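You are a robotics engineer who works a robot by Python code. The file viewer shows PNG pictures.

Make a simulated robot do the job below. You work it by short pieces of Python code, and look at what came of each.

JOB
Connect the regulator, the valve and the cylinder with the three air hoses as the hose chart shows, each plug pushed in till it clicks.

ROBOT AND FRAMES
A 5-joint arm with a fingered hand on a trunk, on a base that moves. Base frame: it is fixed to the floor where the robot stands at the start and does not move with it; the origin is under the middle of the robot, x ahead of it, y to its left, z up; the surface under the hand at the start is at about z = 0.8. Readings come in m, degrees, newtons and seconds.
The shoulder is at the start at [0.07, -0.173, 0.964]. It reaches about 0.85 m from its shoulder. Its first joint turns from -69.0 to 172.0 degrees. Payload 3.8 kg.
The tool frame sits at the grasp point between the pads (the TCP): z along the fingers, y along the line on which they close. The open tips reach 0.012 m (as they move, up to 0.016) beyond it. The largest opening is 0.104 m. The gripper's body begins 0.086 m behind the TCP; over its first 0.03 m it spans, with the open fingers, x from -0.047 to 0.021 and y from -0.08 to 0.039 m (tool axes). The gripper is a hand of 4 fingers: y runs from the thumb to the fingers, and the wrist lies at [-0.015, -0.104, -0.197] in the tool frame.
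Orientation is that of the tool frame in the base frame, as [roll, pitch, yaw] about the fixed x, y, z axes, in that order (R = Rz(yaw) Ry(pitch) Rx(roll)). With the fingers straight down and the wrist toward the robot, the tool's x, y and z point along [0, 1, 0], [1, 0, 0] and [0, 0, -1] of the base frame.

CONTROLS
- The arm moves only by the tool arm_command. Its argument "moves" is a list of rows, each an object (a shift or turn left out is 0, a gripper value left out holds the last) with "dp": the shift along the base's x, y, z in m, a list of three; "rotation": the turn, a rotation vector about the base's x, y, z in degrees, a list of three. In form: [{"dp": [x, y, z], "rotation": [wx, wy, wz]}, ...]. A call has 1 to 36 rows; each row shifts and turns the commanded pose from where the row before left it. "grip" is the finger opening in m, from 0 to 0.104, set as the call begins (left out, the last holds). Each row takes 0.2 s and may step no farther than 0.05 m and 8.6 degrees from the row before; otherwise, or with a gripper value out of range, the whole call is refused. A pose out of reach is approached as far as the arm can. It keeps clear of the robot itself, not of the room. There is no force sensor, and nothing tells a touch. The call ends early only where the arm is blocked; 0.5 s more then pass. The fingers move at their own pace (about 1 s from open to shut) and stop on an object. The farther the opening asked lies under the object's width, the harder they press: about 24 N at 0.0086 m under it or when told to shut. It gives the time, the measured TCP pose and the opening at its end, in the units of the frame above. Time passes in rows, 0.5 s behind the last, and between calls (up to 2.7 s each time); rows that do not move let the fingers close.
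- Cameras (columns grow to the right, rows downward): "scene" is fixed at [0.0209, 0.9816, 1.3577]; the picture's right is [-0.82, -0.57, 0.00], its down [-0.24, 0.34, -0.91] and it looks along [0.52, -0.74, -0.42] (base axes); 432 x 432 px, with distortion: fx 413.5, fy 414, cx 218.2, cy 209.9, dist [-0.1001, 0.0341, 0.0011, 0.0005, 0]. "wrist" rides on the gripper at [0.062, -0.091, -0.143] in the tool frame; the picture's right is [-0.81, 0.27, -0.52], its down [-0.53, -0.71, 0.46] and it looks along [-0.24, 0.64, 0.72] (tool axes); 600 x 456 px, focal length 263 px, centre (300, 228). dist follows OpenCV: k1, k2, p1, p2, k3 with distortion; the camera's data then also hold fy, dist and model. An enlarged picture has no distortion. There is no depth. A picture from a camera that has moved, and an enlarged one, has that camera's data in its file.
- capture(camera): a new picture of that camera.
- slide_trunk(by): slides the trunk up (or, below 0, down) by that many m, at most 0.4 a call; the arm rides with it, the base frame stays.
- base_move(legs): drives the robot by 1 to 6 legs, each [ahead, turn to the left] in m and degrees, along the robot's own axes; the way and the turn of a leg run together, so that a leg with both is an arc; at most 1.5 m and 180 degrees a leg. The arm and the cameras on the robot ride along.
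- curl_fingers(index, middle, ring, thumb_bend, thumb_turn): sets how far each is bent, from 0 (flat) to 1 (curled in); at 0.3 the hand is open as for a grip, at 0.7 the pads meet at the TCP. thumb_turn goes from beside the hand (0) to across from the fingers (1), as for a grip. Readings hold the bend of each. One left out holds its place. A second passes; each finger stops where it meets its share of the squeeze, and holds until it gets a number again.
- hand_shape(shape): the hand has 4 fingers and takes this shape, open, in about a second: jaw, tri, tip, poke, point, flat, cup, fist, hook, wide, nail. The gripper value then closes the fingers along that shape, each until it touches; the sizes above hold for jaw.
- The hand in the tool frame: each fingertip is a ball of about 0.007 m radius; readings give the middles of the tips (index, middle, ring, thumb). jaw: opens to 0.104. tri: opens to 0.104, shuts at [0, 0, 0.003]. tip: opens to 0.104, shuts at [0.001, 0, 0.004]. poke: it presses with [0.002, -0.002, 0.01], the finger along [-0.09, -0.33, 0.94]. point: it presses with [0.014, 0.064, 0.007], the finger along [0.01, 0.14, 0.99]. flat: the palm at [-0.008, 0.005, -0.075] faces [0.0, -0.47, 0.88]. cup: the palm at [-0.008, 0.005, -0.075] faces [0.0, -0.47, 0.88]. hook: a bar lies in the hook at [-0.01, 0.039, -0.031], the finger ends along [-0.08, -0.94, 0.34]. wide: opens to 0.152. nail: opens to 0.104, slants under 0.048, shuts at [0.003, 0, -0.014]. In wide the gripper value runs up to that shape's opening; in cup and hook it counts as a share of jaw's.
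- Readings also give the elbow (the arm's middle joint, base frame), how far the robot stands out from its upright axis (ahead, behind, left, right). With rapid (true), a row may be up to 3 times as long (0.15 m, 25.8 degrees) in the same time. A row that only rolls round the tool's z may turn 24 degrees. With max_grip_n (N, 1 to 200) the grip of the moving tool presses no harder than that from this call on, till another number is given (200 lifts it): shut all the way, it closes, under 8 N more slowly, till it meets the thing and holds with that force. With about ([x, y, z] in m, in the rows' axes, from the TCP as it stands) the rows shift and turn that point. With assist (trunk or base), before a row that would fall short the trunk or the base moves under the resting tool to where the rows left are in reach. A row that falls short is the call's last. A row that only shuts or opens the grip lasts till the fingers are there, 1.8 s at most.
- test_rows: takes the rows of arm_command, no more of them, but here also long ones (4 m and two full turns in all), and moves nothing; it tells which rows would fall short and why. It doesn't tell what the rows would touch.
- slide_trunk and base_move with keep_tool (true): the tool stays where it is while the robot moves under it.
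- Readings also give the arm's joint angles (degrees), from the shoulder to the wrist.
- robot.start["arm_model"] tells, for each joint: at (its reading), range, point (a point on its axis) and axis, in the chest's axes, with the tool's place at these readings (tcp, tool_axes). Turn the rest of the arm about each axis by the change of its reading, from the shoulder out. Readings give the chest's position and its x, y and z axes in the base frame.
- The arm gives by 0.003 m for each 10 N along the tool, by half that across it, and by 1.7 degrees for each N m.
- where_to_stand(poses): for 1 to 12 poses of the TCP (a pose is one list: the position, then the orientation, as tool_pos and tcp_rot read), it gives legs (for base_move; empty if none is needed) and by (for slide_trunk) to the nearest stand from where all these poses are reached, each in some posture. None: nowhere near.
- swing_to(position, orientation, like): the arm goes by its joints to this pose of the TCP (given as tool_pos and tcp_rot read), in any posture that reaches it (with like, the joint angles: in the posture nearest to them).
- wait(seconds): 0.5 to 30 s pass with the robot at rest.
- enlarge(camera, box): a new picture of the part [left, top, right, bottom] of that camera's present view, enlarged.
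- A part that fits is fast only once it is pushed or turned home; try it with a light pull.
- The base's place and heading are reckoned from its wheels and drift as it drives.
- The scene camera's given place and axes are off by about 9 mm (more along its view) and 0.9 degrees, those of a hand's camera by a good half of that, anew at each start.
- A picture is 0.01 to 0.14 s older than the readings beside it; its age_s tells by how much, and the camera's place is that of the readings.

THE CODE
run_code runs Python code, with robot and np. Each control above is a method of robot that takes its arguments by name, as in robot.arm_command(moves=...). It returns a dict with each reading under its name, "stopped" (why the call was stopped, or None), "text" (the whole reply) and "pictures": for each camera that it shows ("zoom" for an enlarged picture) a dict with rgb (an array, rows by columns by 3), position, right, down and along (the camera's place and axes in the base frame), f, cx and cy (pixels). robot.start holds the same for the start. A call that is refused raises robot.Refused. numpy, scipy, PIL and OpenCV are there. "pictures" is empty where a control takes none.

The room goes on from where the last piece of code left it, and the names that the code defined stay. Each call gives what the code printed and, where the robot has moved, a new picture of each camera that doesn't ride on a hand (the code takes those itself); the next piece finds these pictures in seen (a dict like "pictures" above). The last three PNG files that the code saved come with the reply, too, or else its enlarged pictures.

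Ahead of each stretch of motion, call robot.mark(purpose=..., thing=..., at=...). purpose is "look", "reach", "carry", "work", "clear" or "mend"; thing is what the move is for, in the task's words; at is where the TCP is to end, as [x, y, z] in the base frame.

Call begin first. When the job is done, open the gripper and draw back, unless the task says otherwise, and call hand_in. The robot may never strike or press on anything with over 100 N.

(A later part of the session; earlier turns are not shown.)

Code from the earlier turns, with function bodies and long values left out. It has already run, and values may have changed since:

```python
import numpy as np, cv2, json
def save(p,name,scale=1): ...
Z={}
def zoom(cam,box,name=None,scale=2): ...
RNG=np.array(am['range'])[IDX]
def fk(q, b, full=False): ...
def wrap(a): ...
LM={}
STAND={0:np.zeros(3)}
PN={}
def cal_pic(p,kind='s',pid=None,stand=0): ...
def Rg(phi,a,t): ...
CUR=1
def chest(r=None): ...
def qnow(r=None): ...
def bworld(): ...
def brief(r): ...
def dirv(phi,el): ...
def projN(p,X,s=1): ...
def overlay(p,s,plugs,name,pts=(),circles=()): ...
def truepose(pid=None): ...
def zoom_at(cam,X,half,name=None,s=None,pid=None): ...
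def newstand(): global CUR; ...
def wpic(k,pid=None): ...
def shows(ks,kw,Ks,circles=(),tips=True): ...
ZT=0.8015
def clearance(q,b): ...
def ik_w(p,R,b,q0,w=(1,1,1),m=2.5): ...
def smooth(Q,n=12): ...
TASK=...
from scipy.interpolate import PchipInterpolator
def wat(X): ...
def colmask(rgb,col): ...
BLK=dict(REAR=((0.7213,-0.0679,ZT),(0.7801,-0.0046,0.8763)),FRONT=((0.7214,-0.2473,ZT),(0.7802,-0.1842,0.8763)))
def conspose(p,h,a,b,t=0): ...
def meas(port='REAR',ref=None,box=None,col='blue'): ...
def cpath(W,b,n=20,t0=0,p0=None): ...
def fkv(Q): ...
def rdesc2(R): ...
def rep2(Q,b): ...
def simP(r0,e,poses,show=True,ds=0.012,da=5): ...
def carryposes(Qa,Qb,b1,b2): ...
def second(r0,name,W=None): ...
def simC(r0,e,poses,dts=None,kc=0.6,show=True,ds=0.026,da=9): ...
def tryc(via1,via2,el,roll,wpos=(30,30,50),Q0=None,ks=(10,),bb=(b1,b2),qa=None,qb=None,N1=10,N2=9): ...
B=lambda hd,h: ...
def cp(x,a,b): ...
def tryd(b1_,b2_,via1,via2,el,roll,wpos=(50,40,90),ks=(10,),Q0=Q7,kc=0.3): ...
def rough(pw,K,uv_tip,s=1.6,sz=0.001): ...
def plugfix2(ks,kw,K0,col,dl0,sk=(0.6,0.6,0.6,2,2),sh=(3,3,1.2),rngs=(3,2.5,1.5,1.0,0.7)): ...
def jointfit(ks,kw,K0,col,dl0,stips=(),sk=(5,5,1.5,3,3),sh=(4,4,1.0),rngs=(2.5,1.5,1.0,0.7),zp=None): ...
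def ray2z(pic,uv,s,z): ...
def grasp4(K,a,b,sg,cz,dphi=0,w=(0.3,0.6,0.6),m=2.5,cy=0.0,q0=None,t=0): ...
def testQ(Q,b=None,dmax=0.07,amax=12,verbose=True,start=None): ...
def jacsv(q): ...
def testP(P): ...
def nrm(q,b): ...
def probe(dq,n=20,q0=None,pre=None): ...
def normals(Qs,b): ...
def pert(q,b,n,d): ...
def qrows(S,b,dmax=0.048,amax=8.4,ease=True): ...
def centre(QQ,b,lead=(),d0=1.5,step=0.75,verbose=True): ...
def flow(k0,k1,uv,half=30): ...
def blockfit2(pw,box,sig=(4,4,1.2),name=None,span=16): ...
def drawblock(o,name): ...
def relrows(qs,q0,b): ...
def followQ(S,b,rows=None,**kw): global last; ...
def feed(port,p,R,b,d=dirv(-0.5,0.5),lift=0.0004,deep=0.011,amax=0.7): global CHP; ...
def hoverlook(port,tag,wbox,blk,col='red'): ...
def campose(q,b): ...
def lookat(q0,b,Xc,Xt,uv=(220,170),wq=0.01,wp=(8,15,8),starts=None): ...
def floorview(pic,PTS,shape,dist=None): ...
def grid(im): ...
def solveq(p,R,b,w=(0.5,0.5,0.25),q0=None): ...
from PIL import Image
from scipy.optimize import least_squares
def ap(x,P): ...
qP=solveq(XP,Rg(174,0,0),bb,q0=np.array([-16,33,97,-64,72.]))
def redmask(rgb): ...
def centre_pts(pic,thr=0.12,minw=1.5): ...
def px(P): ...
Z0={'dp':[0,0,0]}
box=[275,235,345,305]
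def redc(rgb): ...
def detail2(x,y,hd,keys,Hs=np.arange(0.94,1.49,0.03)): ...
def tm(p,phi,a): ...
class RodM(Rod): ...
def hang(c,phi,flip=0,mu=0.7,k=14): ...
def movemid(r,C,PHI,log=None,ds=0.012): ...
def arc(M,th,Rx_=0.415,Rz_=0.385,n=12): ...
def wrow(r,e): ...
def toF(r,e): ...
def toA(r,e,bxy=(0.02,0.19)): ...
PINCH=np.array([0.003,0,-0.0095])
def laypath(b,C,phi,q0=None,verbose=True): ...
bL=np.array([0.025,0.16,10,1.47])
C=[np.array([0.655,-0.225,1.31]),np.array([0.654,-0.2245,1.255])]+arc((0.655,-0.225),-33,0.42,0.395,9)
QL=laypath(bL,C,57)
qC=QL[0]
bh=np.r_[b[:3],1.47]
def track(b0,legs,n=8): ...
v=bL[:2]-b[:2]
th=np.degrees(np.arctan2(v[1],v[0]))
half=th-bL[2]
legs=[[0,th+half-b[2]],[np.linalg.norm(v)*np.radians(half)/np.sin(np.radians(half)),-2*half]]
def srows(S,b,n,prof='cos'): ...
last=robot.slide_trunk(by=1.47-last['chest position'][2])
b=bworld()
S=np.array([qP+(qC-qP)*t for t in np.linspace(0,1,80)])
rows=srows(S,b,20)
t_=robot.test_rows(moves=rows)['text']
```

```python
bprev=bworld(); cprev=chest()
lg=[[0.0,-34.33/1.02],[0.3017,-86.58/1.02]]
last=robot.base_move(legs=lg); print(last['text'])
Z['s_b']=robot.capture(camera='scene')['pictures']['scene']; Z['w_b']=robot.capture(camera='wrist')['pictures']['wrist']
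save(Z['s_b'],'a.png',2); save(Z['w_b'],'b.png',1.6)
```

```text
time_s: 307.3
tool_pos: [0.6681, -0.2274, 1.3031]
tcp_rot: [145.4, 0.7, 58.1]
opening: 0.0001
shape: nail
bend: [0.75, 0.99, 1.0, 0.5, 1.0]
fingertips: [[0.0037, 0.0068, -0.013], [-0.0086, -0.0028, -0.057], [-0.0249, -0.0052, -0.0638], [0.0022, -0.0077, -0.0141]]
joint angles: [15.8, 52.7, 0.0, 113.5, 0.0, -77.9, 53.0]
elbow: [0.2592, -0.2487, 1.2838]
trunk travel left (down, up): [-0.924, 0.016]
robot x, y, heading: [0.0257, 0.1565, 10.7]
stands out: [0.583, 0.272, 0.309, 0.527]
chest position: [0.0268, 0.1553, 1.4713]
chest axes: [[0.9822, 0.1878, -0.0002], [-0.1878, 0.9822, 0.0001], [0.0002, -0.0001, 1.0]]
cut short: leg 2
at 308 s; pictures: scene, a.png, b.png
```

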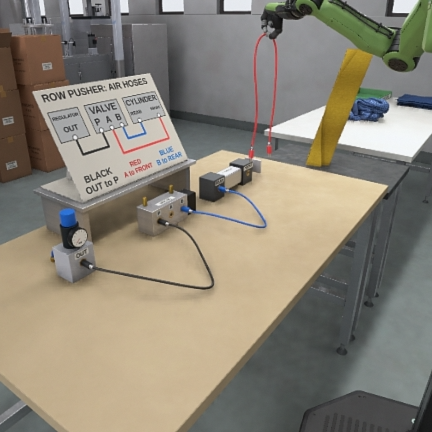

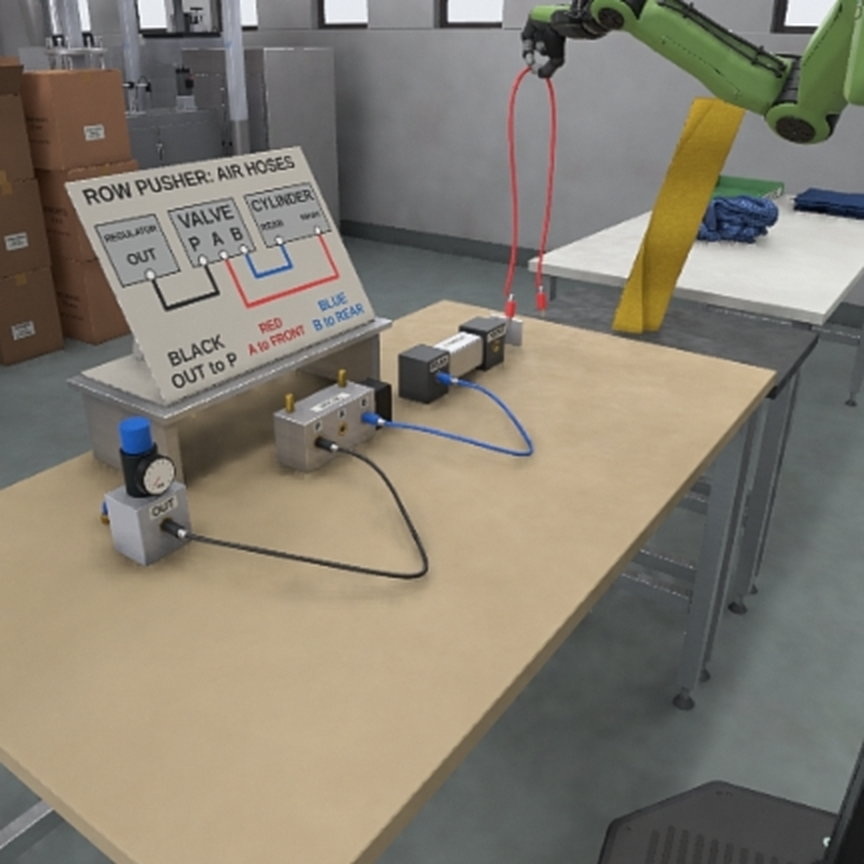

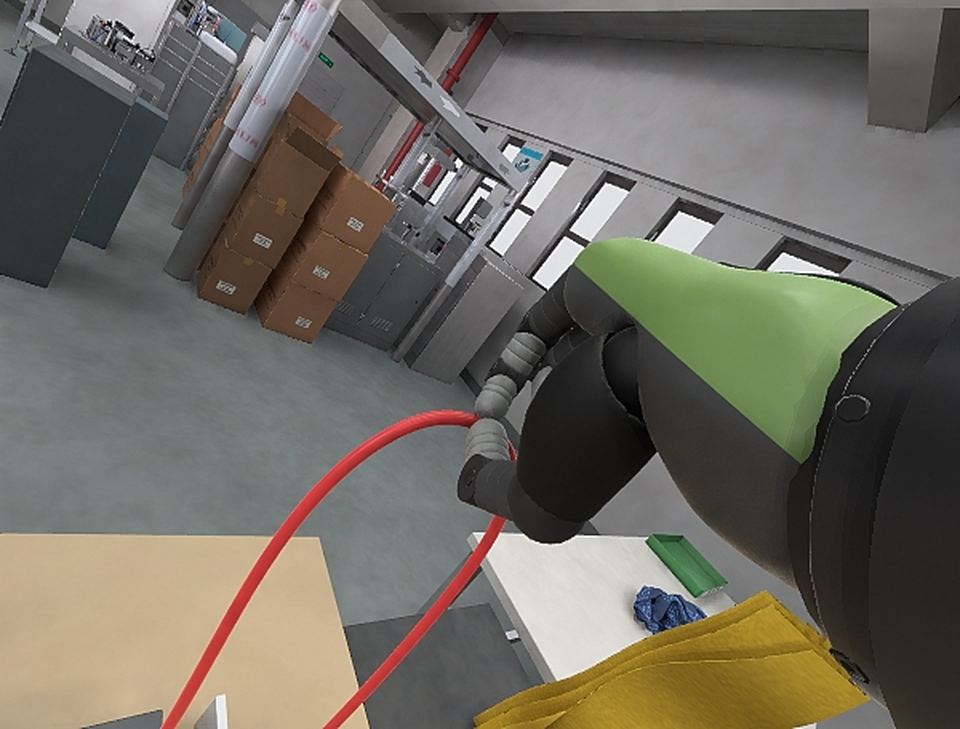

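```python
print('stopped:',last['stopped'], {k:v for k,v in last.items() if 'cut' in k})
newstand(); print(CUR,STAND[CUR],bworld())
c=chest(); STAND[CUR]=np.array([0,0,np.radians(0.2)]); print(bworld())
p,R=truepose(); Pn=p+R@PINCH
Z['s_h']=zoom_at('scene',Pn,22); ps=cal_pic(Z['s_h']); T=[p+R@np.array(f) for f in last['fingertips']]
overlay(ps,2,[],'a.png',pts=T+[Pn])
Z['w_b']=robot.capture(camera='wrist')['pictures']['wrist']
print(LM.keys() if isinstance(LM,dict) else LM)
print({k:np.round(v,4) for k,v in LM.items()} if isinstance(LM,dict) else '')
```

```text
stopped: None {'cut short': 'leg 2'}
11 [-0.0112  0.0076  0.0455] [ 0.0156  0.1629 13.3086  1.4713]
[ 0.0268  0.1553 10.9     1.4713]
dict_keys(['A', 'B', 'FRONT', 'OUT', 'P', 'REAR', 'b1tip', 'b2tip', 'c1b', 'c1t', 'c1tb', 'c2b', 'c3b', 'c4b', 'c4t', 'ch1', 'ch2', 'ch3', 'ch4', 'chA', 'chB', 'chF', 'chR', 'f0_0', 'f1_0', 'f3_0', 'r_bbl', 'r_btl', 'r_fbl', 'r_fbr', 'r_ftl', 'r_ftr', 'sil1', 'sil2', 'v_bbl', 'v_btl', 'v_fbl', 'v_fbr', 'v_ftl', 'v_ftr', 'f0_2', 'f1_2', 'f2_2', 'f3_2', 'k1tip', 'k2tip', 'oL1', 'oL2', 'f1_4', 'f2_4', 'f3_4', 'f1_7', 'f3_7'])
{'A': array([0.7201, 0.2035, 0.841 ]), 'B': array([0.7201, 0.1536, 0.841 ]), 'FRONT': array([ 0.7207, -0.2157,  0.841 ]), 'OUT': array([0.7196, 0.5125, 0.8408]), 'P': array([0.72  , 0.2533, 0.841 ]), 'REAR': array([ 0.7206, -0.0361,  0.841 ]), 'b1tip': array([ 0.4235, -0.0804,  0.8117]), 'b2tip': array([ 0.3857, -0.0964,  0.8175]), 'c1b': array([ 0.7217, -0.0054,  0.8019]), 'c1t': array([ 0.7216, -0.0055,  0.8758]), 'c1tb': array([ 0.78  , -0.0055,  0.8758]), 'c2b': array([ 0.7218, -0.0678,  0.8019]), 'c3b': array([ 0.7218, -0.1848,  0.8019]), 'c4b': array([ 0.7218, -0.247 ,  0.802 ]), 'c4t': array([ 0.7218, -0.247 ,  0.8759]), 'ch1': array([0.9446, 0.0064, 1.1345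]), 'ch2': array([0.9037, 0.0063, 1.0632]), 'ch3': array([0.9035, 0.1475, 1.0632]), 'ch4': array([0.9037, 0.1698, 1.0632]), 'chA': array([0.906 , 0.2282, 1.0677]), 'chB': array([0.906 , 0.1906, 1.0678]), 'chF': array([0.9061, 0.0351, 1.0678]), 'chR': array([0.906 , 0.1192, 1.0677]), 'f0_0': array([ 0.6239, -0.19  ,  1.2483]), 'f1_0': array([ 0.6254, -0.207 ,  1.2474]), 'f3_0': array([ 0.5067, -0.1965,  1.2488]), 'r_bbl': array([0.7783, 0.5471, 0.802 ]), 'r_btl': array([0.7782, 0.5471, 0.8762]), 'r_fbl': array([0.7202, 0.547 , 0.802 ]), 'r_fbr': array([0.7203, 0.4788, 0.8019]), 'r_ftl': array([0.7199, 0.5469, 0.8762]), 'r_ftr': array([0.7203, 0.4786, 0.8764]), 'sil1': array([0.7652, 0.2585, 0.9007]), 'sil2': array([0.7654, 0.1488, 0.9007]), 'v_bbl': array([0.779 , 0.2776, 0.802 ]), 'v_btl': array([0.7787, 0.2775, 0.876 ]), 'v_fbl': array([0.7214, 0.2775, 0.802 ]), 'v_fbr': array([0.7212, 0.1295, 0.802 ]), 'v_ftl': array([0.721 , 0.2777, 0.876 ]), 'v_ftr': array([0.7216, 0.1297, 0.8761]), 'f0_2': array([0.5001, 0.2351, 0.8606]), 'f1_2': array([0.4897, 0.2466, 0.8535]), 'f2_2': array([0.4777, 0.2907, 0.9031]), 'f3_2': array([0.5244, 0.2714, 0.8615]), 'k1tip': array([0.532 , 0.2314, 0.8143]), 'k2tip': array([0.4973, 0.206 , 0.8112]), 'oL1': array([0.7195, 0.5314, 0.8563]), 'oL2': array([0.7196, 0.4934, 0.8563]), 'f1_4': array([0.6472, 0.2656, 0.8496]), 'f2_4': array([0.6584, 0.2953, 0.9096]), 'f3_4': array([0.686 , 0.2859, 0.8506]), 'f1_7': array([0.7413, 0.0835, 1.0579]), 'f3_7': array([0.7439, 0.1102, 1.0584])}
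at 311 s; pictures: a.png
```

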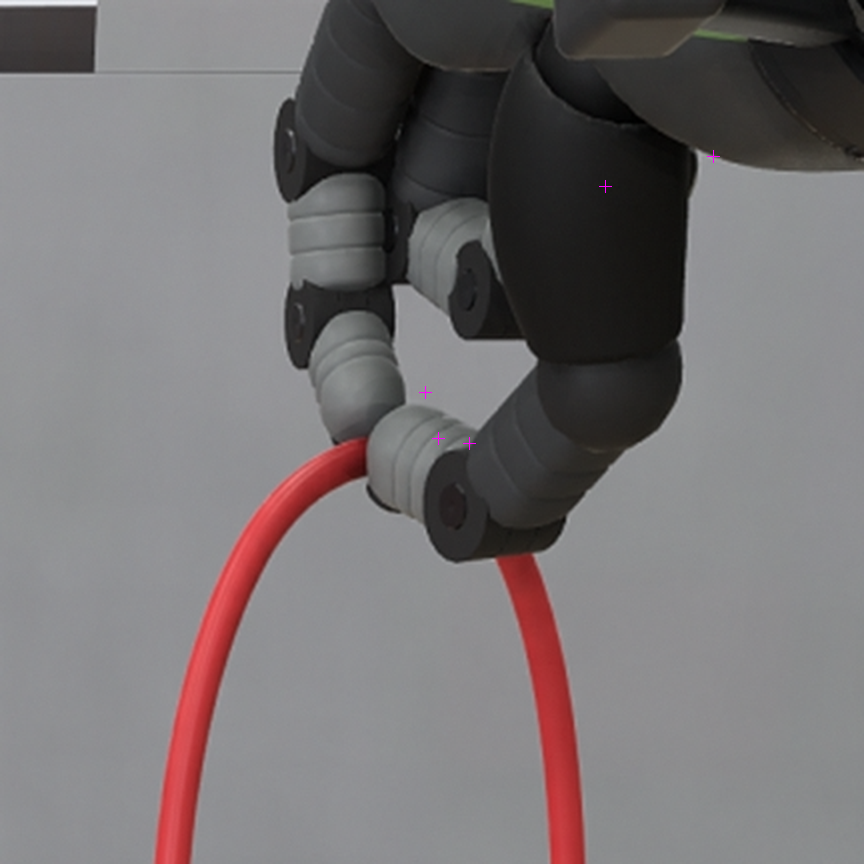

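```python
Z['w_bz']=zoom('wrist',[0,300,260,456]); pw=wpic('w_bz')
lo,hi=BLK['FRONT']; cs=[np.array([x_,y_,hi[2]]) for x_ in (lo[0],hi[0]) for y_ in (lo[1],hi[1])]
overlay(pw,2,[],'a.png',pts=cs); print([projN(pw,c_,2).round() for c_ in cs], pw['rgb'].shape)
Z['s_t']=zoom_at('scene',np.array([0.665,-0.225,0.93]),40,'b.png')
```

```text
[array([[ 380., 1112.]]), array([[  45., 1234.]]), array([[393., 867.]]), array([[100., 939.]])] (456, 600, 3)
at 315 s; pictures: a.png, b.png
```

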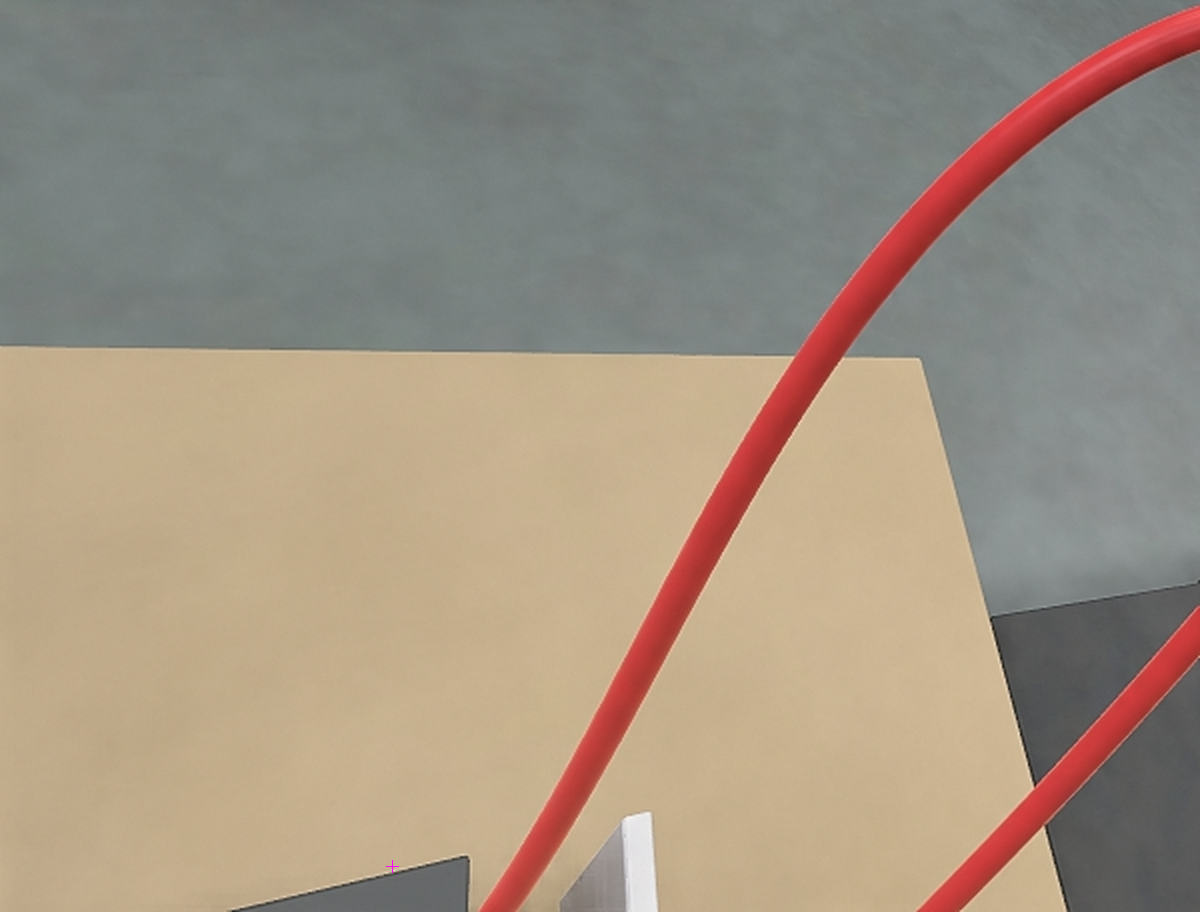

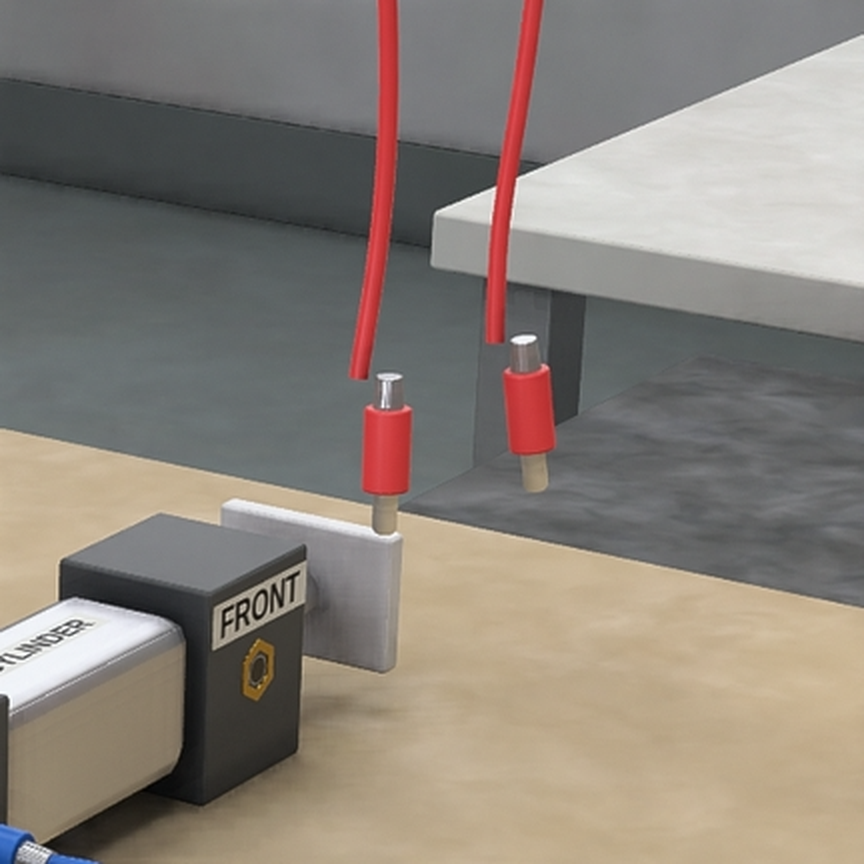

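```python
def resd(x):
    STAND[CUR]=np.array(x[:3]); pw=wpic('w_bz'); p,R=truepose(); r=[]
    r+=list((projN(pw,np.array([0.7802,-0.2473,0.8763]),2)[0]-[468,856])/3)
    r+=[(ray2z(pw,(230,912),2,0.8763)[0]-0.7802)/0.001]
    a_,b_,c_=[ray2z(pw,u,2,ZT) for u in [(0,346),(919,358),(1067,912)]]
    r+=[(a_[0]-b_[0])/0.002,(c_[1]-b_[1])/0.002]
    for i,uv in ((0,(362,393)),(3,(408,452))): r+=list((projN(ps,p+R@np.array(last['fingertips'][i]),2)[0]-uv)/10)
    return np.array(r)
o=least_squares(resd,[0,0,0.0035],x_scale=[0.01,0.01,0.01]); print(o.x[:2],np.degrees(o.x[2]),resd(o.x).round(1)); print(bworld(),truepose()[0])
pw=wpic('w_bz'); print([ray2z(pw,u,2,ZT).round(3) for u in [(0,346),(919,358),(1067,912)]])
p,R=truepose(); Pn=p+R@PINCH; st=cal_pic(Z['s_t']); n_=np.cross(R[:,0],[0,0,1.])
def rayplane(pic,uv,s,X0,n):
    d=pic['along']+pic['right']*(uv[0]/s-pic['cx'])/pic['f']+pic['down']*(uv[1]/s-pic['cy'])/pic['f']; return pic['position']+d*((X0-pic['position'])@n)/(d@n)
print(Pn)
for uv in [(384,533),(536,490)]:
    for y0 in (-0.19,-0.22,-0.25): print(uv,(rayplane(st,uv,2,np.array([0,y0,0]),np.array([0,1.,0]))).round(3))
print('plate',ray2z(st,(388,671),2,0.81).round(3),ray2z(st,(388,671),2,0.82).round(3))
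```

```text
[-0.0033  0.0094] 0.9523992057859065 [ 0.1 -0.   0.2  0.6 -0.7  0.2  0.1  0.1 -0.6]
[ 0.0235  0.1647 11.6524  1.4713] [ 0.6704 -0.2077  1.3031]
[array([ 1.029, -0.115,  0.802]), array([ 1.028, -0.502,  0.802]), array([ 0.733, -0.504,  0.802])]
[ 0.6673 -0.2023  1.3109]
(384, 533) [ 0.662 -0.19   0.907]
(384, 533) [ 0.678 -0.22   0.896]
(384, 533) [ 0.695 -0.25   0.885]
(536, 490) [ 0.609 -0.19   0.931]
(536, 490) [ 0.625 -0.22   0.921]
(536, 490) [ 0.64 -0.25  0.91]
plate [ 0.726 -0.316  0.81 ] [ 0.713 -0.291  0.82 ]
at 315 s; pictures: none, as the robot has not moved
```

```python
b=bworld(); u=dirv(-33,0); M=np.array([0.662,-0.208,0]); 
C=[Pn.copy(),np.array([0.665,-0.205,1.262]),np.array([0.655,-0.203,1.218])]
for a in np.radians([9,18,28,38,48,58,68,78,87.3]): C.append(M+[0,0,ZT]-u*(0.42*np.sin(a))+[0,0,0.398*np.cos(a)])
Q0_=np.vstack([QL[:3],PchipInterpolator(np.arange(9),QL[2:])(np.linspace(0.8,8,9))])
QL2=laypath(b,C,57,q0=Q0_)
print(qnow(),qC)
QL2[0]=qC
S=np.array(smooth(QL2,12)); 
def srows2(S,b,n,ramp=4):
    S=np.array(S); P=np.array([fk(q,b)[0] for q in S]); s=np.r_[0,np.cumsum(np.linalg.norm(np.diff(P,axis=0),axis=1)+1e-7)]
    w=np.ones(n); r_=np.sin(np.pi/2*(np.arange(ramp)+0.6)/ramp)**1.5; w[:ramp]=r_; w[-ramp:]=r_[::-1]; u_=np.cumsum(w)/w.sum()
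    return relrows(np.array([np.interp(u_*s[-1],s,S[:,k]) for k in range(5)]).T,S[0],b)
rows=srows2(S,b,28); t_=robot.test_rows(moves=rows)['text']; print(t_[:400], max(np.linalg.norm(r_['dp']) for r_ in rows))
p_,R_=fk(S[-1],b); print('end',p_,[(p_+R_@np.array(x_))[2]-r_-ZT for x_,r_ in [((0.003,0.018,-0.014),0.0075),((0.003,0.03,-0.022),0.009),((0.003,0.045,-0.04),0.01)]])
```

```text
stand [ 0.024  0.165 11.652  1.471] cost 14.6
[ 21.  49. 112. -84.  49.] [ 0.668 -0.202  1.311] [ 56.  -0. -31.] elbow [ 0.28 -0.22  1.27] err 0
[ 18.  47. 108. -83.  52.] [ 0.666 -0.205  1.262] [ 53.   1. -25.] elbow [ 0.28 -0.21  1.26] err 1
[ 16.  45. 106. -84.  54.] [ 0.653 -0.203  1.219] [ 51.   1. -21.] elbow [ 0.27 -0.2   1.25] err 2
[  9.  44. 115. -91.  56.] [ 0.607 -0.172  1.194] [ 51.  -1. -17.] elbow [ 0.24 -0.2   1.23] err 0
[  3.  42. 126. -98.  57.] [ 0.553 -0.137  1.18 ] [ 53.  -3. -14.] elbow [ 0.21 -0.2   1.22] err 0
[  -4.   38.  134. -104.   57.] [ 0.497 -0.101  1.153] [56. -3. -8.] elbow [ 0.18 -0.19  1.2 ] err 0
[ -10.   32.  138. -105.   56.] [ 0.445 -0.067  1.115] [57. -2.  0.] elbow [ 0.14 -0.17  1.18] err 0
[ -17.   25.  137. -103.   55.] [ 0.4   -0.038  1.068] [57. -1.  9.] elbow [ 0.1  -0.14  1.17] err 0
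[-21.  18. 132. -97.  53.] [ 0.363 -0.014  1.012] [57. -1. 17.] elbow [ 0.06 -0.11  1.16] err 0
[-24.  12. 122. -89.  51.] [0.335 0.004 0.951] [56. -1. 23.] elbow [ 0.04 -0.08  1.16] err 0
[-24.   9. 109. -79.  50.] [0.318 0.016 0.884] [56. -0. 27.] elbow [ 0.03 -0.06  1.15] err 0
[-21.   7.  94. -67.  48.] [0.31  0.021 0.82 ] [57.  0. 28.] elbow [ 0.04 -0.05  1.15] err 0
[ 15.8  52.7 113.5 -77.9  53. ] [ 15.8626  52.6976 113.7909 -78.3231  52.8992]
every row is in reach
fingertips at the last pose, as now bent (base frame): [[0.32, 0.003, 0.819], [0.323, -0.014, 0.863], [0.315, -0.028, 0.87], [0.308, 0.009, 0.827]] 0.029355420233069234
end [0.3046 0.0205 0.8121] [np.float64(0.0068890338370540816), np.float64(0.0067154084806323455), np.float64(0.014409671552293668)]
at 318 s; pictures: scene
```

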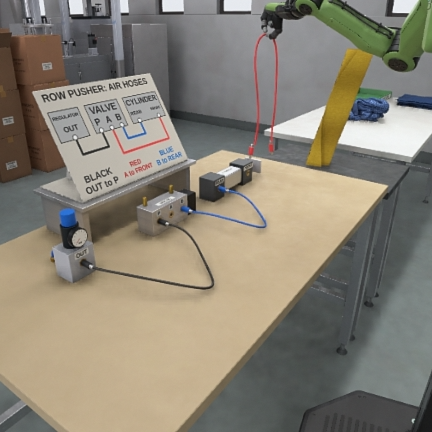

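```python
robot.mark(purpose='mend',thing='red air hose: lay it back on the table',at=wat(p_))
followQ(S,b,rows); brief(last)
Z['s_l']=zoom('scene',[210,130,370,290],'a.png'); Z['w_l']=robot.capture(camera='wrist')['pictures']['wrist']; save(Z['w_l'],'b.png',1.6)
```

```text
stopped None | t 323.9 | world [0.3069 0.021  0.8119] [56.6  0.3 28.2] | open 0.0001 | q [-21.3   6.8  94.2 -66.7  48. ] | h 1.4713
   tips [[0.0037, 0.0068, -0.013], [-0.0086, -0.0028, -0.057], [-0.0249, -0.0052, -0.0638], [0.0022, -0.0077, -0.0141]] [0.75, 0.99, 1.0, 0.5, 1.0]
at 324 s; pictures: scene, a.png, b.png
```

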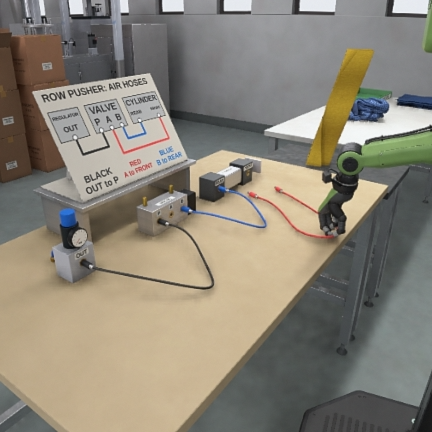

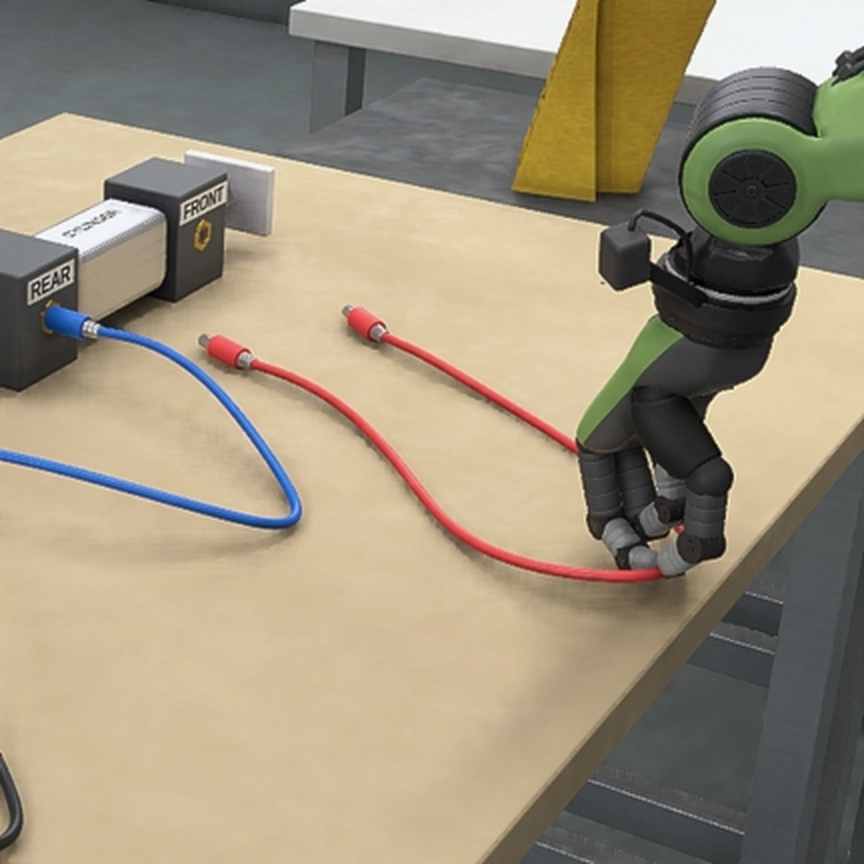

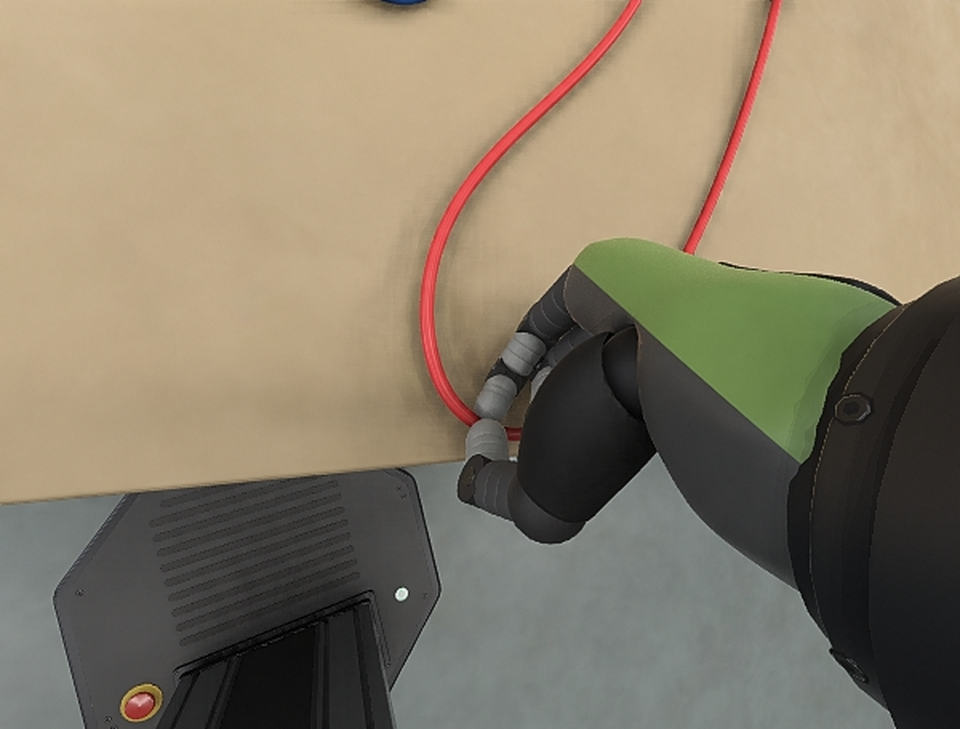

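```python
sl=cal_pic(Z['s_l'])
def guessplug(pic,uvt,uvr,s=2):
    a_=ray2z(pic,uvt,s,ZT+0.0078); b_=ray2z(pic,uvr,s,ZT+0.0072); d=(a_-b_)/np.linalg.norm(a_-b_); print(a_.round(4),'len',np.linalg.norm(a_-b_).round(4),'heading',np.degrees(np.arctan2(d[1],d[0])).round(1)); return a_,d
KLf=guessplug(sl,(202,341),(253,362)); KRt=guessplug(sl,(346,311),(384,336))
for nm,uvs in dict(left=[(253,362),(300,383),(350,414),(400,467),(440,515),(490,552),(550,570),(610,576),(660,573)],right=[(384,336),(440,362),(500,400),(577,447)]).items():
    print(nm,np.array([ray2z(sl,u_,2,ZT+0.005)[:2] for u_ in uvs]).round(3).tolist())
Z['sL']=zoom_at('scene',KLf[0]-KLf[1]*0.025,12); Z['sR']=zoom_at('scene',KRt[0]-KRt[1]*0.025,12)
overlay(cal_pic(Z['sL']),2,[KLf],'a.png'); overlay(cal_pic(Z['sR']),2,[KRt],'b.png')
```

```text
[ 0.6643 -0.1233  0.8093] len 0.0433 heading -12.0
[ 0.6141 -0.2223  0.8093] len 0.045 heading -29.8
left [[0.624, -0.119], [0.585, -0.107], [0.539, -0.085], [0.483, -0.038], [0.438, 0.003], [0.399, 0.026], [0.365, 0.026], [0.338, 0.014], [0.318, -0.004]]
right [[0.577, -0.205], [0.53, -0.187], [0.475, -0.156], [0.412, -0.121]]
at 324 s; pictures: a.png, b.png
```

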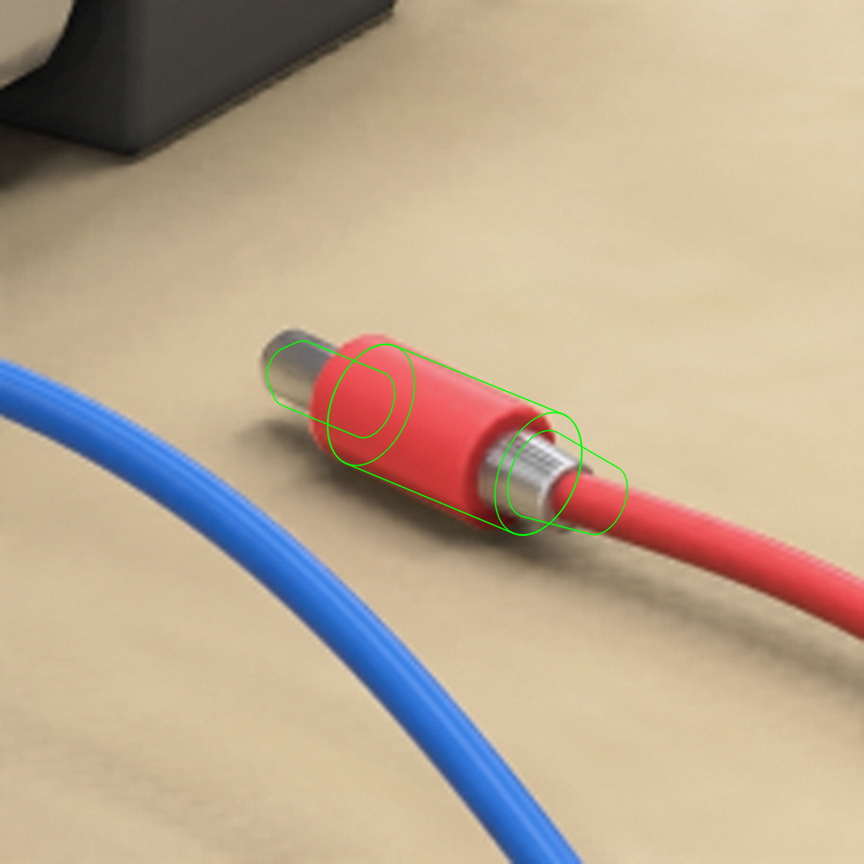

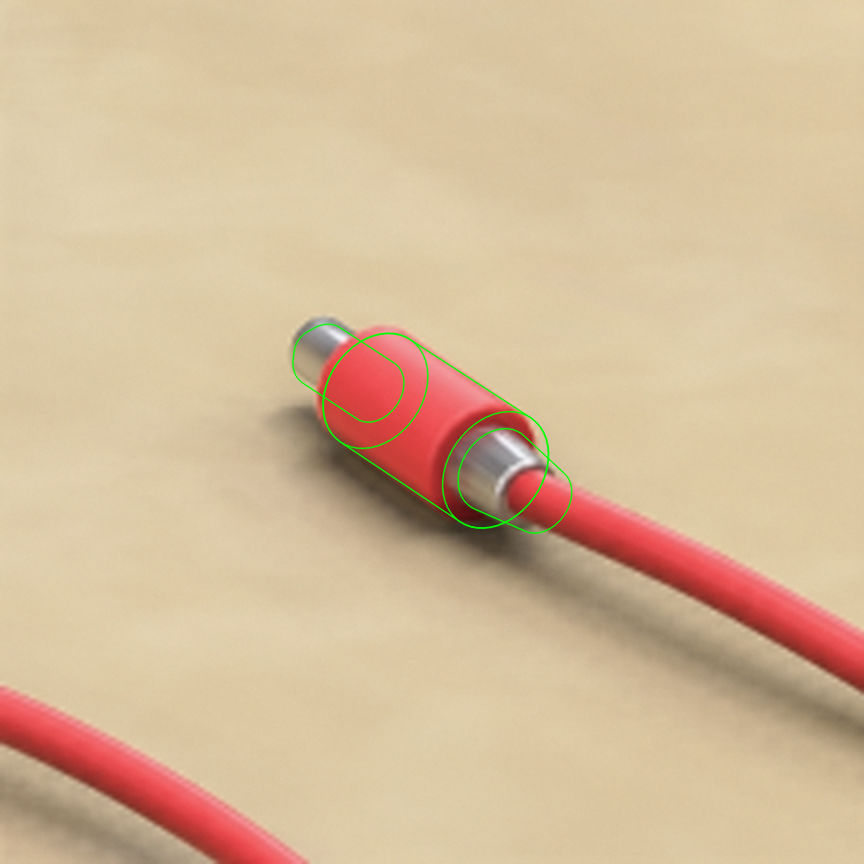

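```python
b=bworld(); print(b)
TASK.update({'L':((0.638,-0.118,0.8122),-14,1),'A0':((0.668,0.2035,0.88),0,14),'A1':((0.684,0.2035,0.845),0,-4),'A2':((0.70,0.2035,0.845),0,-2),'A':((0.71,0.2035,0.845),0,3)})
Hs=np.arange(1.27,1.43,0.01)
for hd in (22,24,26,28,30): detail2(b[0],b[1],hd,['L'],Hs)
for hd in (50,53,56): detail2(b[0],b[1],hd,['A0','A1','A2','A'],Hs)
```

```text
[ 0.0232  0.1647 11.6524  1.4713]
stand 0.02320658582099951 0.1647232609620346 22
     127 128 129 130 131 132 133 134 135 136 137 138 139 140 141 142
L      8   8   8   9   9  10  10  10  11  11  12  13  13  14  15   .
stand 0.02320658582099951 0.1647232609620346 24
     127 128 129 130 131 132 133 134 135 136 137 138 139 140 141 142
L      6   6   6   7   7   7   8   8   9   9  10  11  11  12  13   .
stand 0.02320658582099951 0.1647232609620346 26
     127 128 129 130 131 132 133 134 135 136 137 138 139 140 141 142
L      3   4   4   4   5   5   6   6   7   7   8   9   9  10  11   .
stand 0.02320658582099951 0.1647232609620346 28
     127 128 129 130 131 132 133 134 135 136 137 138 139 140 141 142
L      1   1   2   2   3   3   4   4   5   5   6   7   7   8   9  11
stand 0.02320658582099951 0.1647232609620346 30
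     127 128 129 130 131 132 133 134 135 136 137 138 139 140 141 142
L     -2  -1  -1   0   0   1   1   2   3   3   4   5   5   6   7   9
stand 0.02320658582099951 0.1647232609620346 50
     127 128 129 130 131 132 133 134 135 136 137 138 139 140 141 142
A0    70  65   .   .   .   .  10  10  10  11  11  12  12  12  13  13
A1     .   .   .   .   6   7   7   7   8   8   9   9  10  10  11   .
A2     .   .   .   7   8   8   8   9   9  10  10  11  11  12   .   .
A      .   8   8   8   9   9   9  10  10  10  11  12  12  13  14  15
stand 0.02320658582099951 0.1647232609620346 53
     127 128 129 130 131 132 133 134 135 136 137 138 139 140 141 142
A0     .   .  69   .   .   .   .   6   7   7   8   8   8   9  10  10
A1     .   .   .   .   .   3   4   4   5   5   6   6   7   8   8  10
A2     .   .   .   4   4   5   5   5   6   6   7   8   8   9  11   .
A      .   .   5   5   5   6   6   6   7   7   8   8   9  10  11  12
stand 0.02320658582099951 0.1647232609620346 56
     127 128 129 130 131 132 133 134 135 136 137 138 139 140 141 142
A0     .   .   .   .  66   .   .   .   3   3   4   4   5   5   6   7
A1     .   .   .   .   .   0   0   1   1   2   2   3   4   5   6   .
A2     .   .   .   .   1   1   2   2   3   3   4   5   5   6   .   .
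A      .   .   .   1   2   2   3   3   4   4   5   5   6   7   8   9
at 324 s; pictures: none, as the robot has not moved
```

```python
bP=np.array([b[0],b[1],32.5,1.36])
KL=(np.array([0.666,-0.125,0.8092]),dirv(-14,1))
gH=conspose(np.array([0.638,-0.118,0.85]),-14,3,bP); qH=gH[3]; print(gH[2],qH)
qU=QL2[-2]+0.4*(QL2[-3]-QL2[-2])
S=np.array(smooth([QL2[-1],QL2[-2],qU],8)); rows=[Z0,Z0]+relrows(qrows(S,b,dmax=0.035),S[0],b)
S2=np.array([qU+(qH-qU)*t for t in np.linspace(0,1,60)])
for q in S2[::10]:
    p_,R_,pts,_=fk(q,b,True); print(q.round(0),p_.round(3),np.round(rdesc2(R_)),'elbow',pts[2].round(2),'clear',clearance(q,b).min().round(3))
rows2=relrows(qrows(S2,b),S2[0],b)
t_=robot.test_rows(moves=rows+rows2)['text']; print(len(rows),len(rows2),t_[:100])
if t_.startswith('every') and min(clearance(q,b).min() for q in S2)>0.06:
    robot.mark(purpose='clear',thing='red air hose, back on the table',at=wat(fk(qU,b)[0]))
    followQ(S,b,rows,grip=0.014); brief(last)
    robot.mark(purpose='reach',thing='first plug of the red hose',at=wat([0.638,-0.118,0.812]))
    last=robot.hand_shape(shape='tri')
    followQ(S2,b,rows2,grip=0.028); brief(last)
Z['s_l2']=zoom('scene',[210,130,370,290],'a.png'); Z['w_l2']=robot.capture(camera='wrist')['pictures']['wrist']; save(Z['w_l2'],'b.png',1.6)
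```

```text
-2.481661475211217 [ 15.7632  36.8522  60.2499 -98.9694 119.7521]
[-24.  10. 114. -83.  50.] [0.321 0.01  0.902] [56. -1. 25.] elbow [ 0.03 -0.07  1.15] clear 0.079
[-17.  15. 105. -86.  62.] [ 0.357 -0.032  0.885] [44. -5. 24.] elbow [ 0.08 -0.09  1.15] clear 0.063
[-10.  19.  96. -88.  74.] [ 0.395 -0.082  0.878] [30. -8. 20.] elbow [ 0.12 -0.1   1.15] clear 0.058
[ -4.  24.  87. -91.  86.] [ 0.432 -0.139  0.884] [14. -9. 14.] elbow [ 0.16 -0.12  1.16] clear 0.065
[  3.  28.  78. -94.  97.] [ 0.464 -0.2    0.901] [-3. -8.  7.] elbow [ 0.2  -0.14  1.17] clear 0.084
[ 10.  33.  68. -97. 109.] [ 0.487 -0.263  0.929] [-19.  -3.   1.] elbow [ 0.24 -0.15  1.2 ] clear 0.114
6 13 every row is in reach
fingertips at the last pose, as now bent (base frame): [[0.494, -0.342, 0.974]
at 324 s; pictures: scene, a.png, b.png
```

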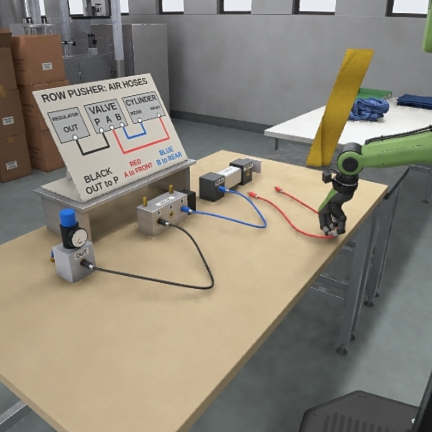

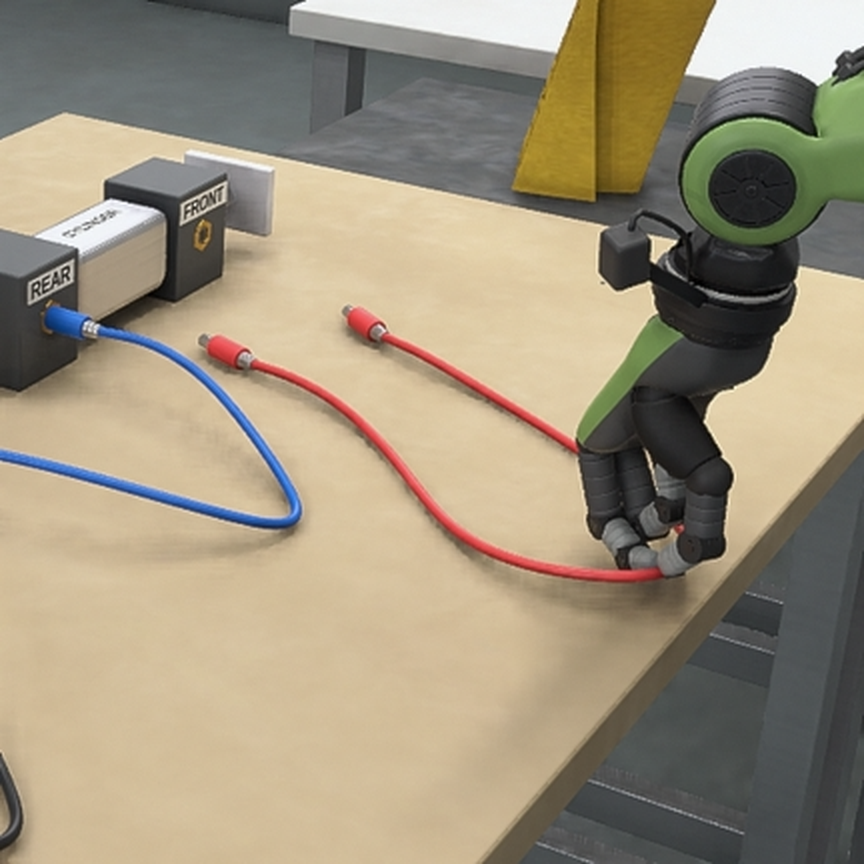

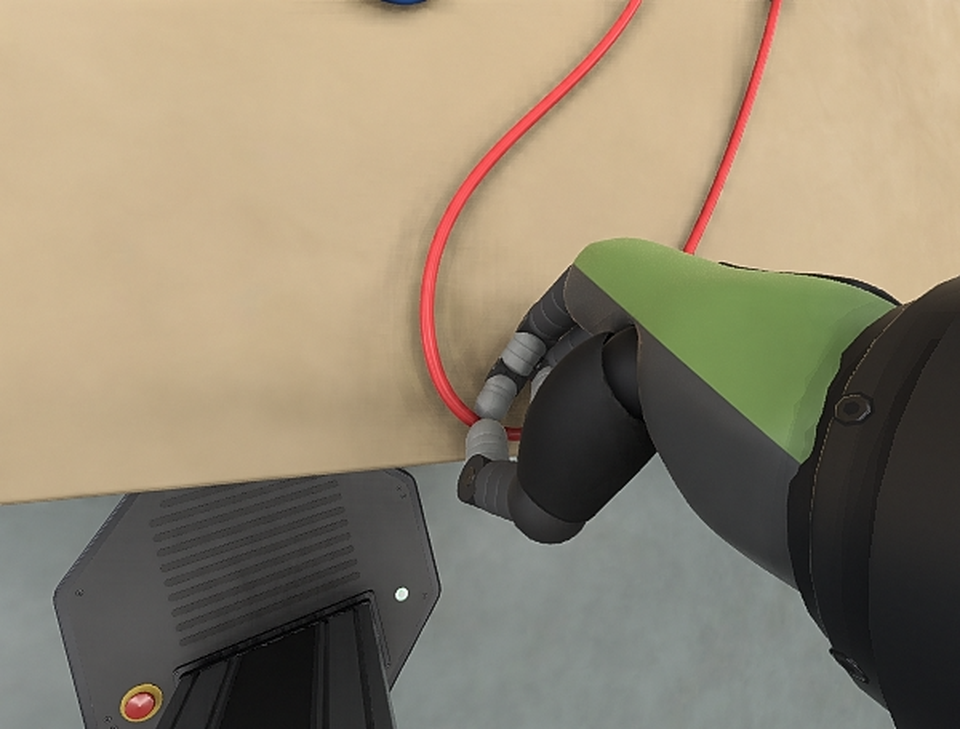

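```python
robot.mark(purpose='clear',thing='red air hose, back on the table',at=wat(fk(qU,b)[0]))
followQ(S,b,rows,grip=0.014); brief(last)
w_=robot.capture(camera='wrist')['pictures']['wrist']; save(w_,'b.png',1.2)
m_=colmask(w_['rgb'],'red')[250:285,285:325]; print('red near the pinch',(m_>0).sum())
if (m_>0).sum()<30:
    robot.mark(purpose='reach',thing='first plug of the red hose',at=wat([0.638,-0.118,0.812]))
    last=robot.hand_shape(shape='tri')
    followQ(S2,b,rows2,grip=0.028); brief(last)
Z['s_l2']=zoom('scene',[210,130,370,290],'a.png')
```

```text
stopped None | t 326.4 | world [0.3239 0.0104 0.9009] [56.  -0.6 25.3] | open 0.0133 | q [-23.7  10.3 114.  -83.   50.5] | h 1.4713
   tips [[0.0026, 0.0136, -0.0134], [-0.0078, -0.004, -0.0485], [-0.0245, -0.0077, -0.0564], [0.002, -0.0151, -0.0151]] [0.73, 0.93, 0.95, 0.5, 1.0]
red near the pinch 134
at 326 s; pictures: scene, b.png, a.png
```

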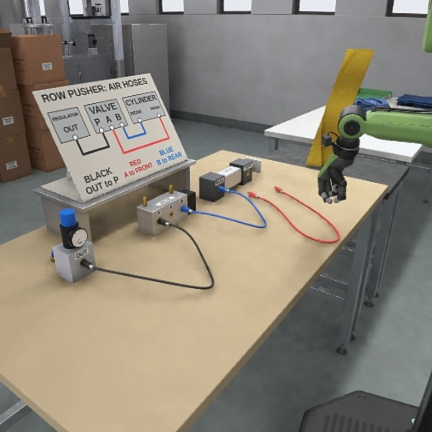

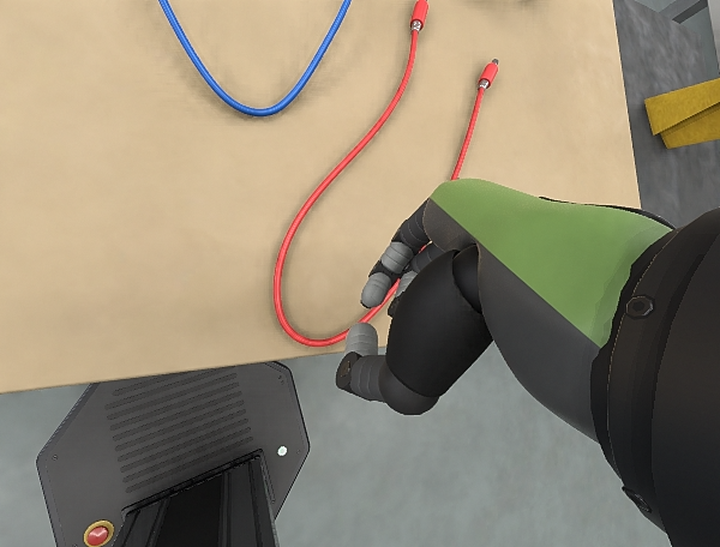

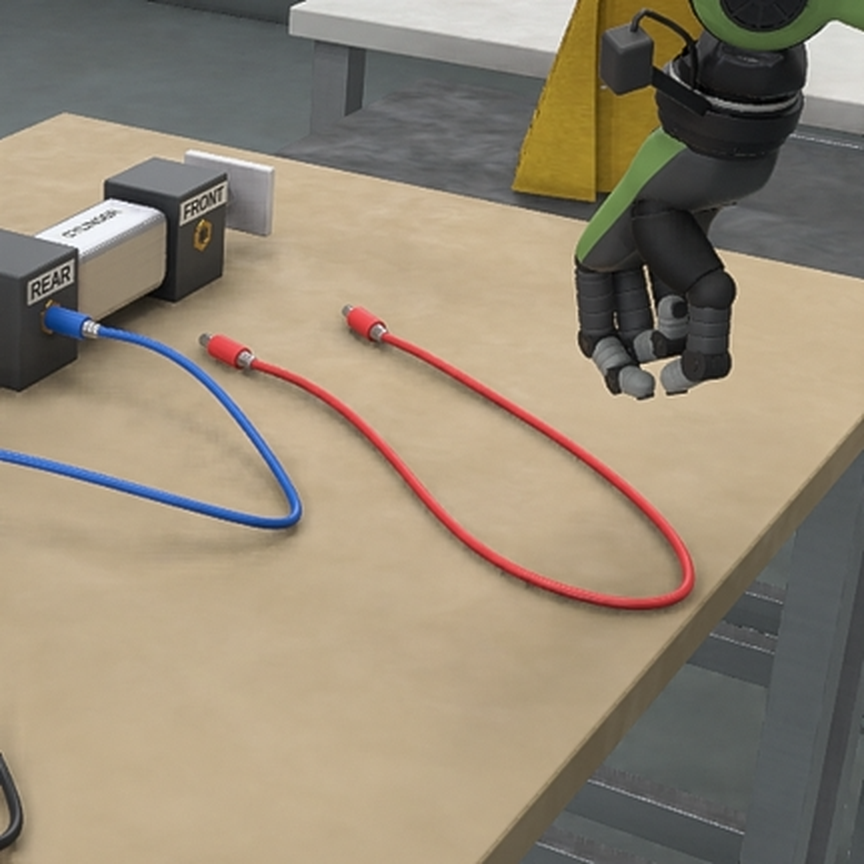

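```python
Z['w_l3']=zoom('wrist',[310,0,450,106]); pic_l3=wpic('w_l3'); Z['sL']=zoom_at('scene',KL[0]-KL[1]*0.025,12)
robot.mark(purpose='reach',thing='first plug of the red hose',at=wat([0.638,-0.118,0.812]))
last=robot.hand_shape(shape='tri')
followQ(S2,b,rows2,grip=0.028); brief(last)
h0=bworld()[2]; tn=(32.5-h0)/1.015
last=robot.base_move(legs=[[0,tn]]); print(last['stopped'],last.get('cut short'),last['robot x, y, heading'])
newstand(); STAND[CUR][2]+=np.radians(0.015*tn)
last=robot.slide_trunk(by=1.36-last['chest position'][2]); brief(last); print(bworld())
Z['wL']=zoom('wrist',[190,150,400,310]); Z['sL2']=zoom_at('scene',KL[0]-KL[1]*0.025+[0,0,0.02],18); Z['wLf']=robot.capture(camera='wrist')['pictures']['wrist']
PN.pop('fix',None); shows('sL2','wLf',[KL])
```

```text
stopped None | t 331.0 | world [ 0.5006 -0.3187  0.9609] [-34.6   3.4  -2.3] | open 0.0297 | q [ 15.7  36.9  60.2 -98.5 120.1] | h 1.4713
   tips [[0.0085, 0.0211, 0.0042], [-0.0093, 0.0204, 0.0039], [-0.0256, -0.0073, -0.0549], [0.0004, -0.0222, 0.003]] [0.59, 0.6, 0.95, 0.58, 1.0]
None None [0.0298, 0.1549, 31.3]
stopped None | t 334.6 | world [ 0.6402 -0.1209  0.8487] [-14.1   3.4  -2.3] | open 0.0297 | q [ 15.7  36.9  59.9 -98.3 120. ] | h 1.3603
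   tips [[0.0085, 0.0211, 0.0042], [-0.0093, 0.0204, 0.0039], [-0.0256, -0.0073, -0.0549], [0.0004, -0.0222, 0.003]] [0.59, 0.6, 0.95, 0.58, 1.0]
[ 0.0234  0.1647 32.5605  1.3603]
at 335 s; pictures: scene, a.png, b.png
```

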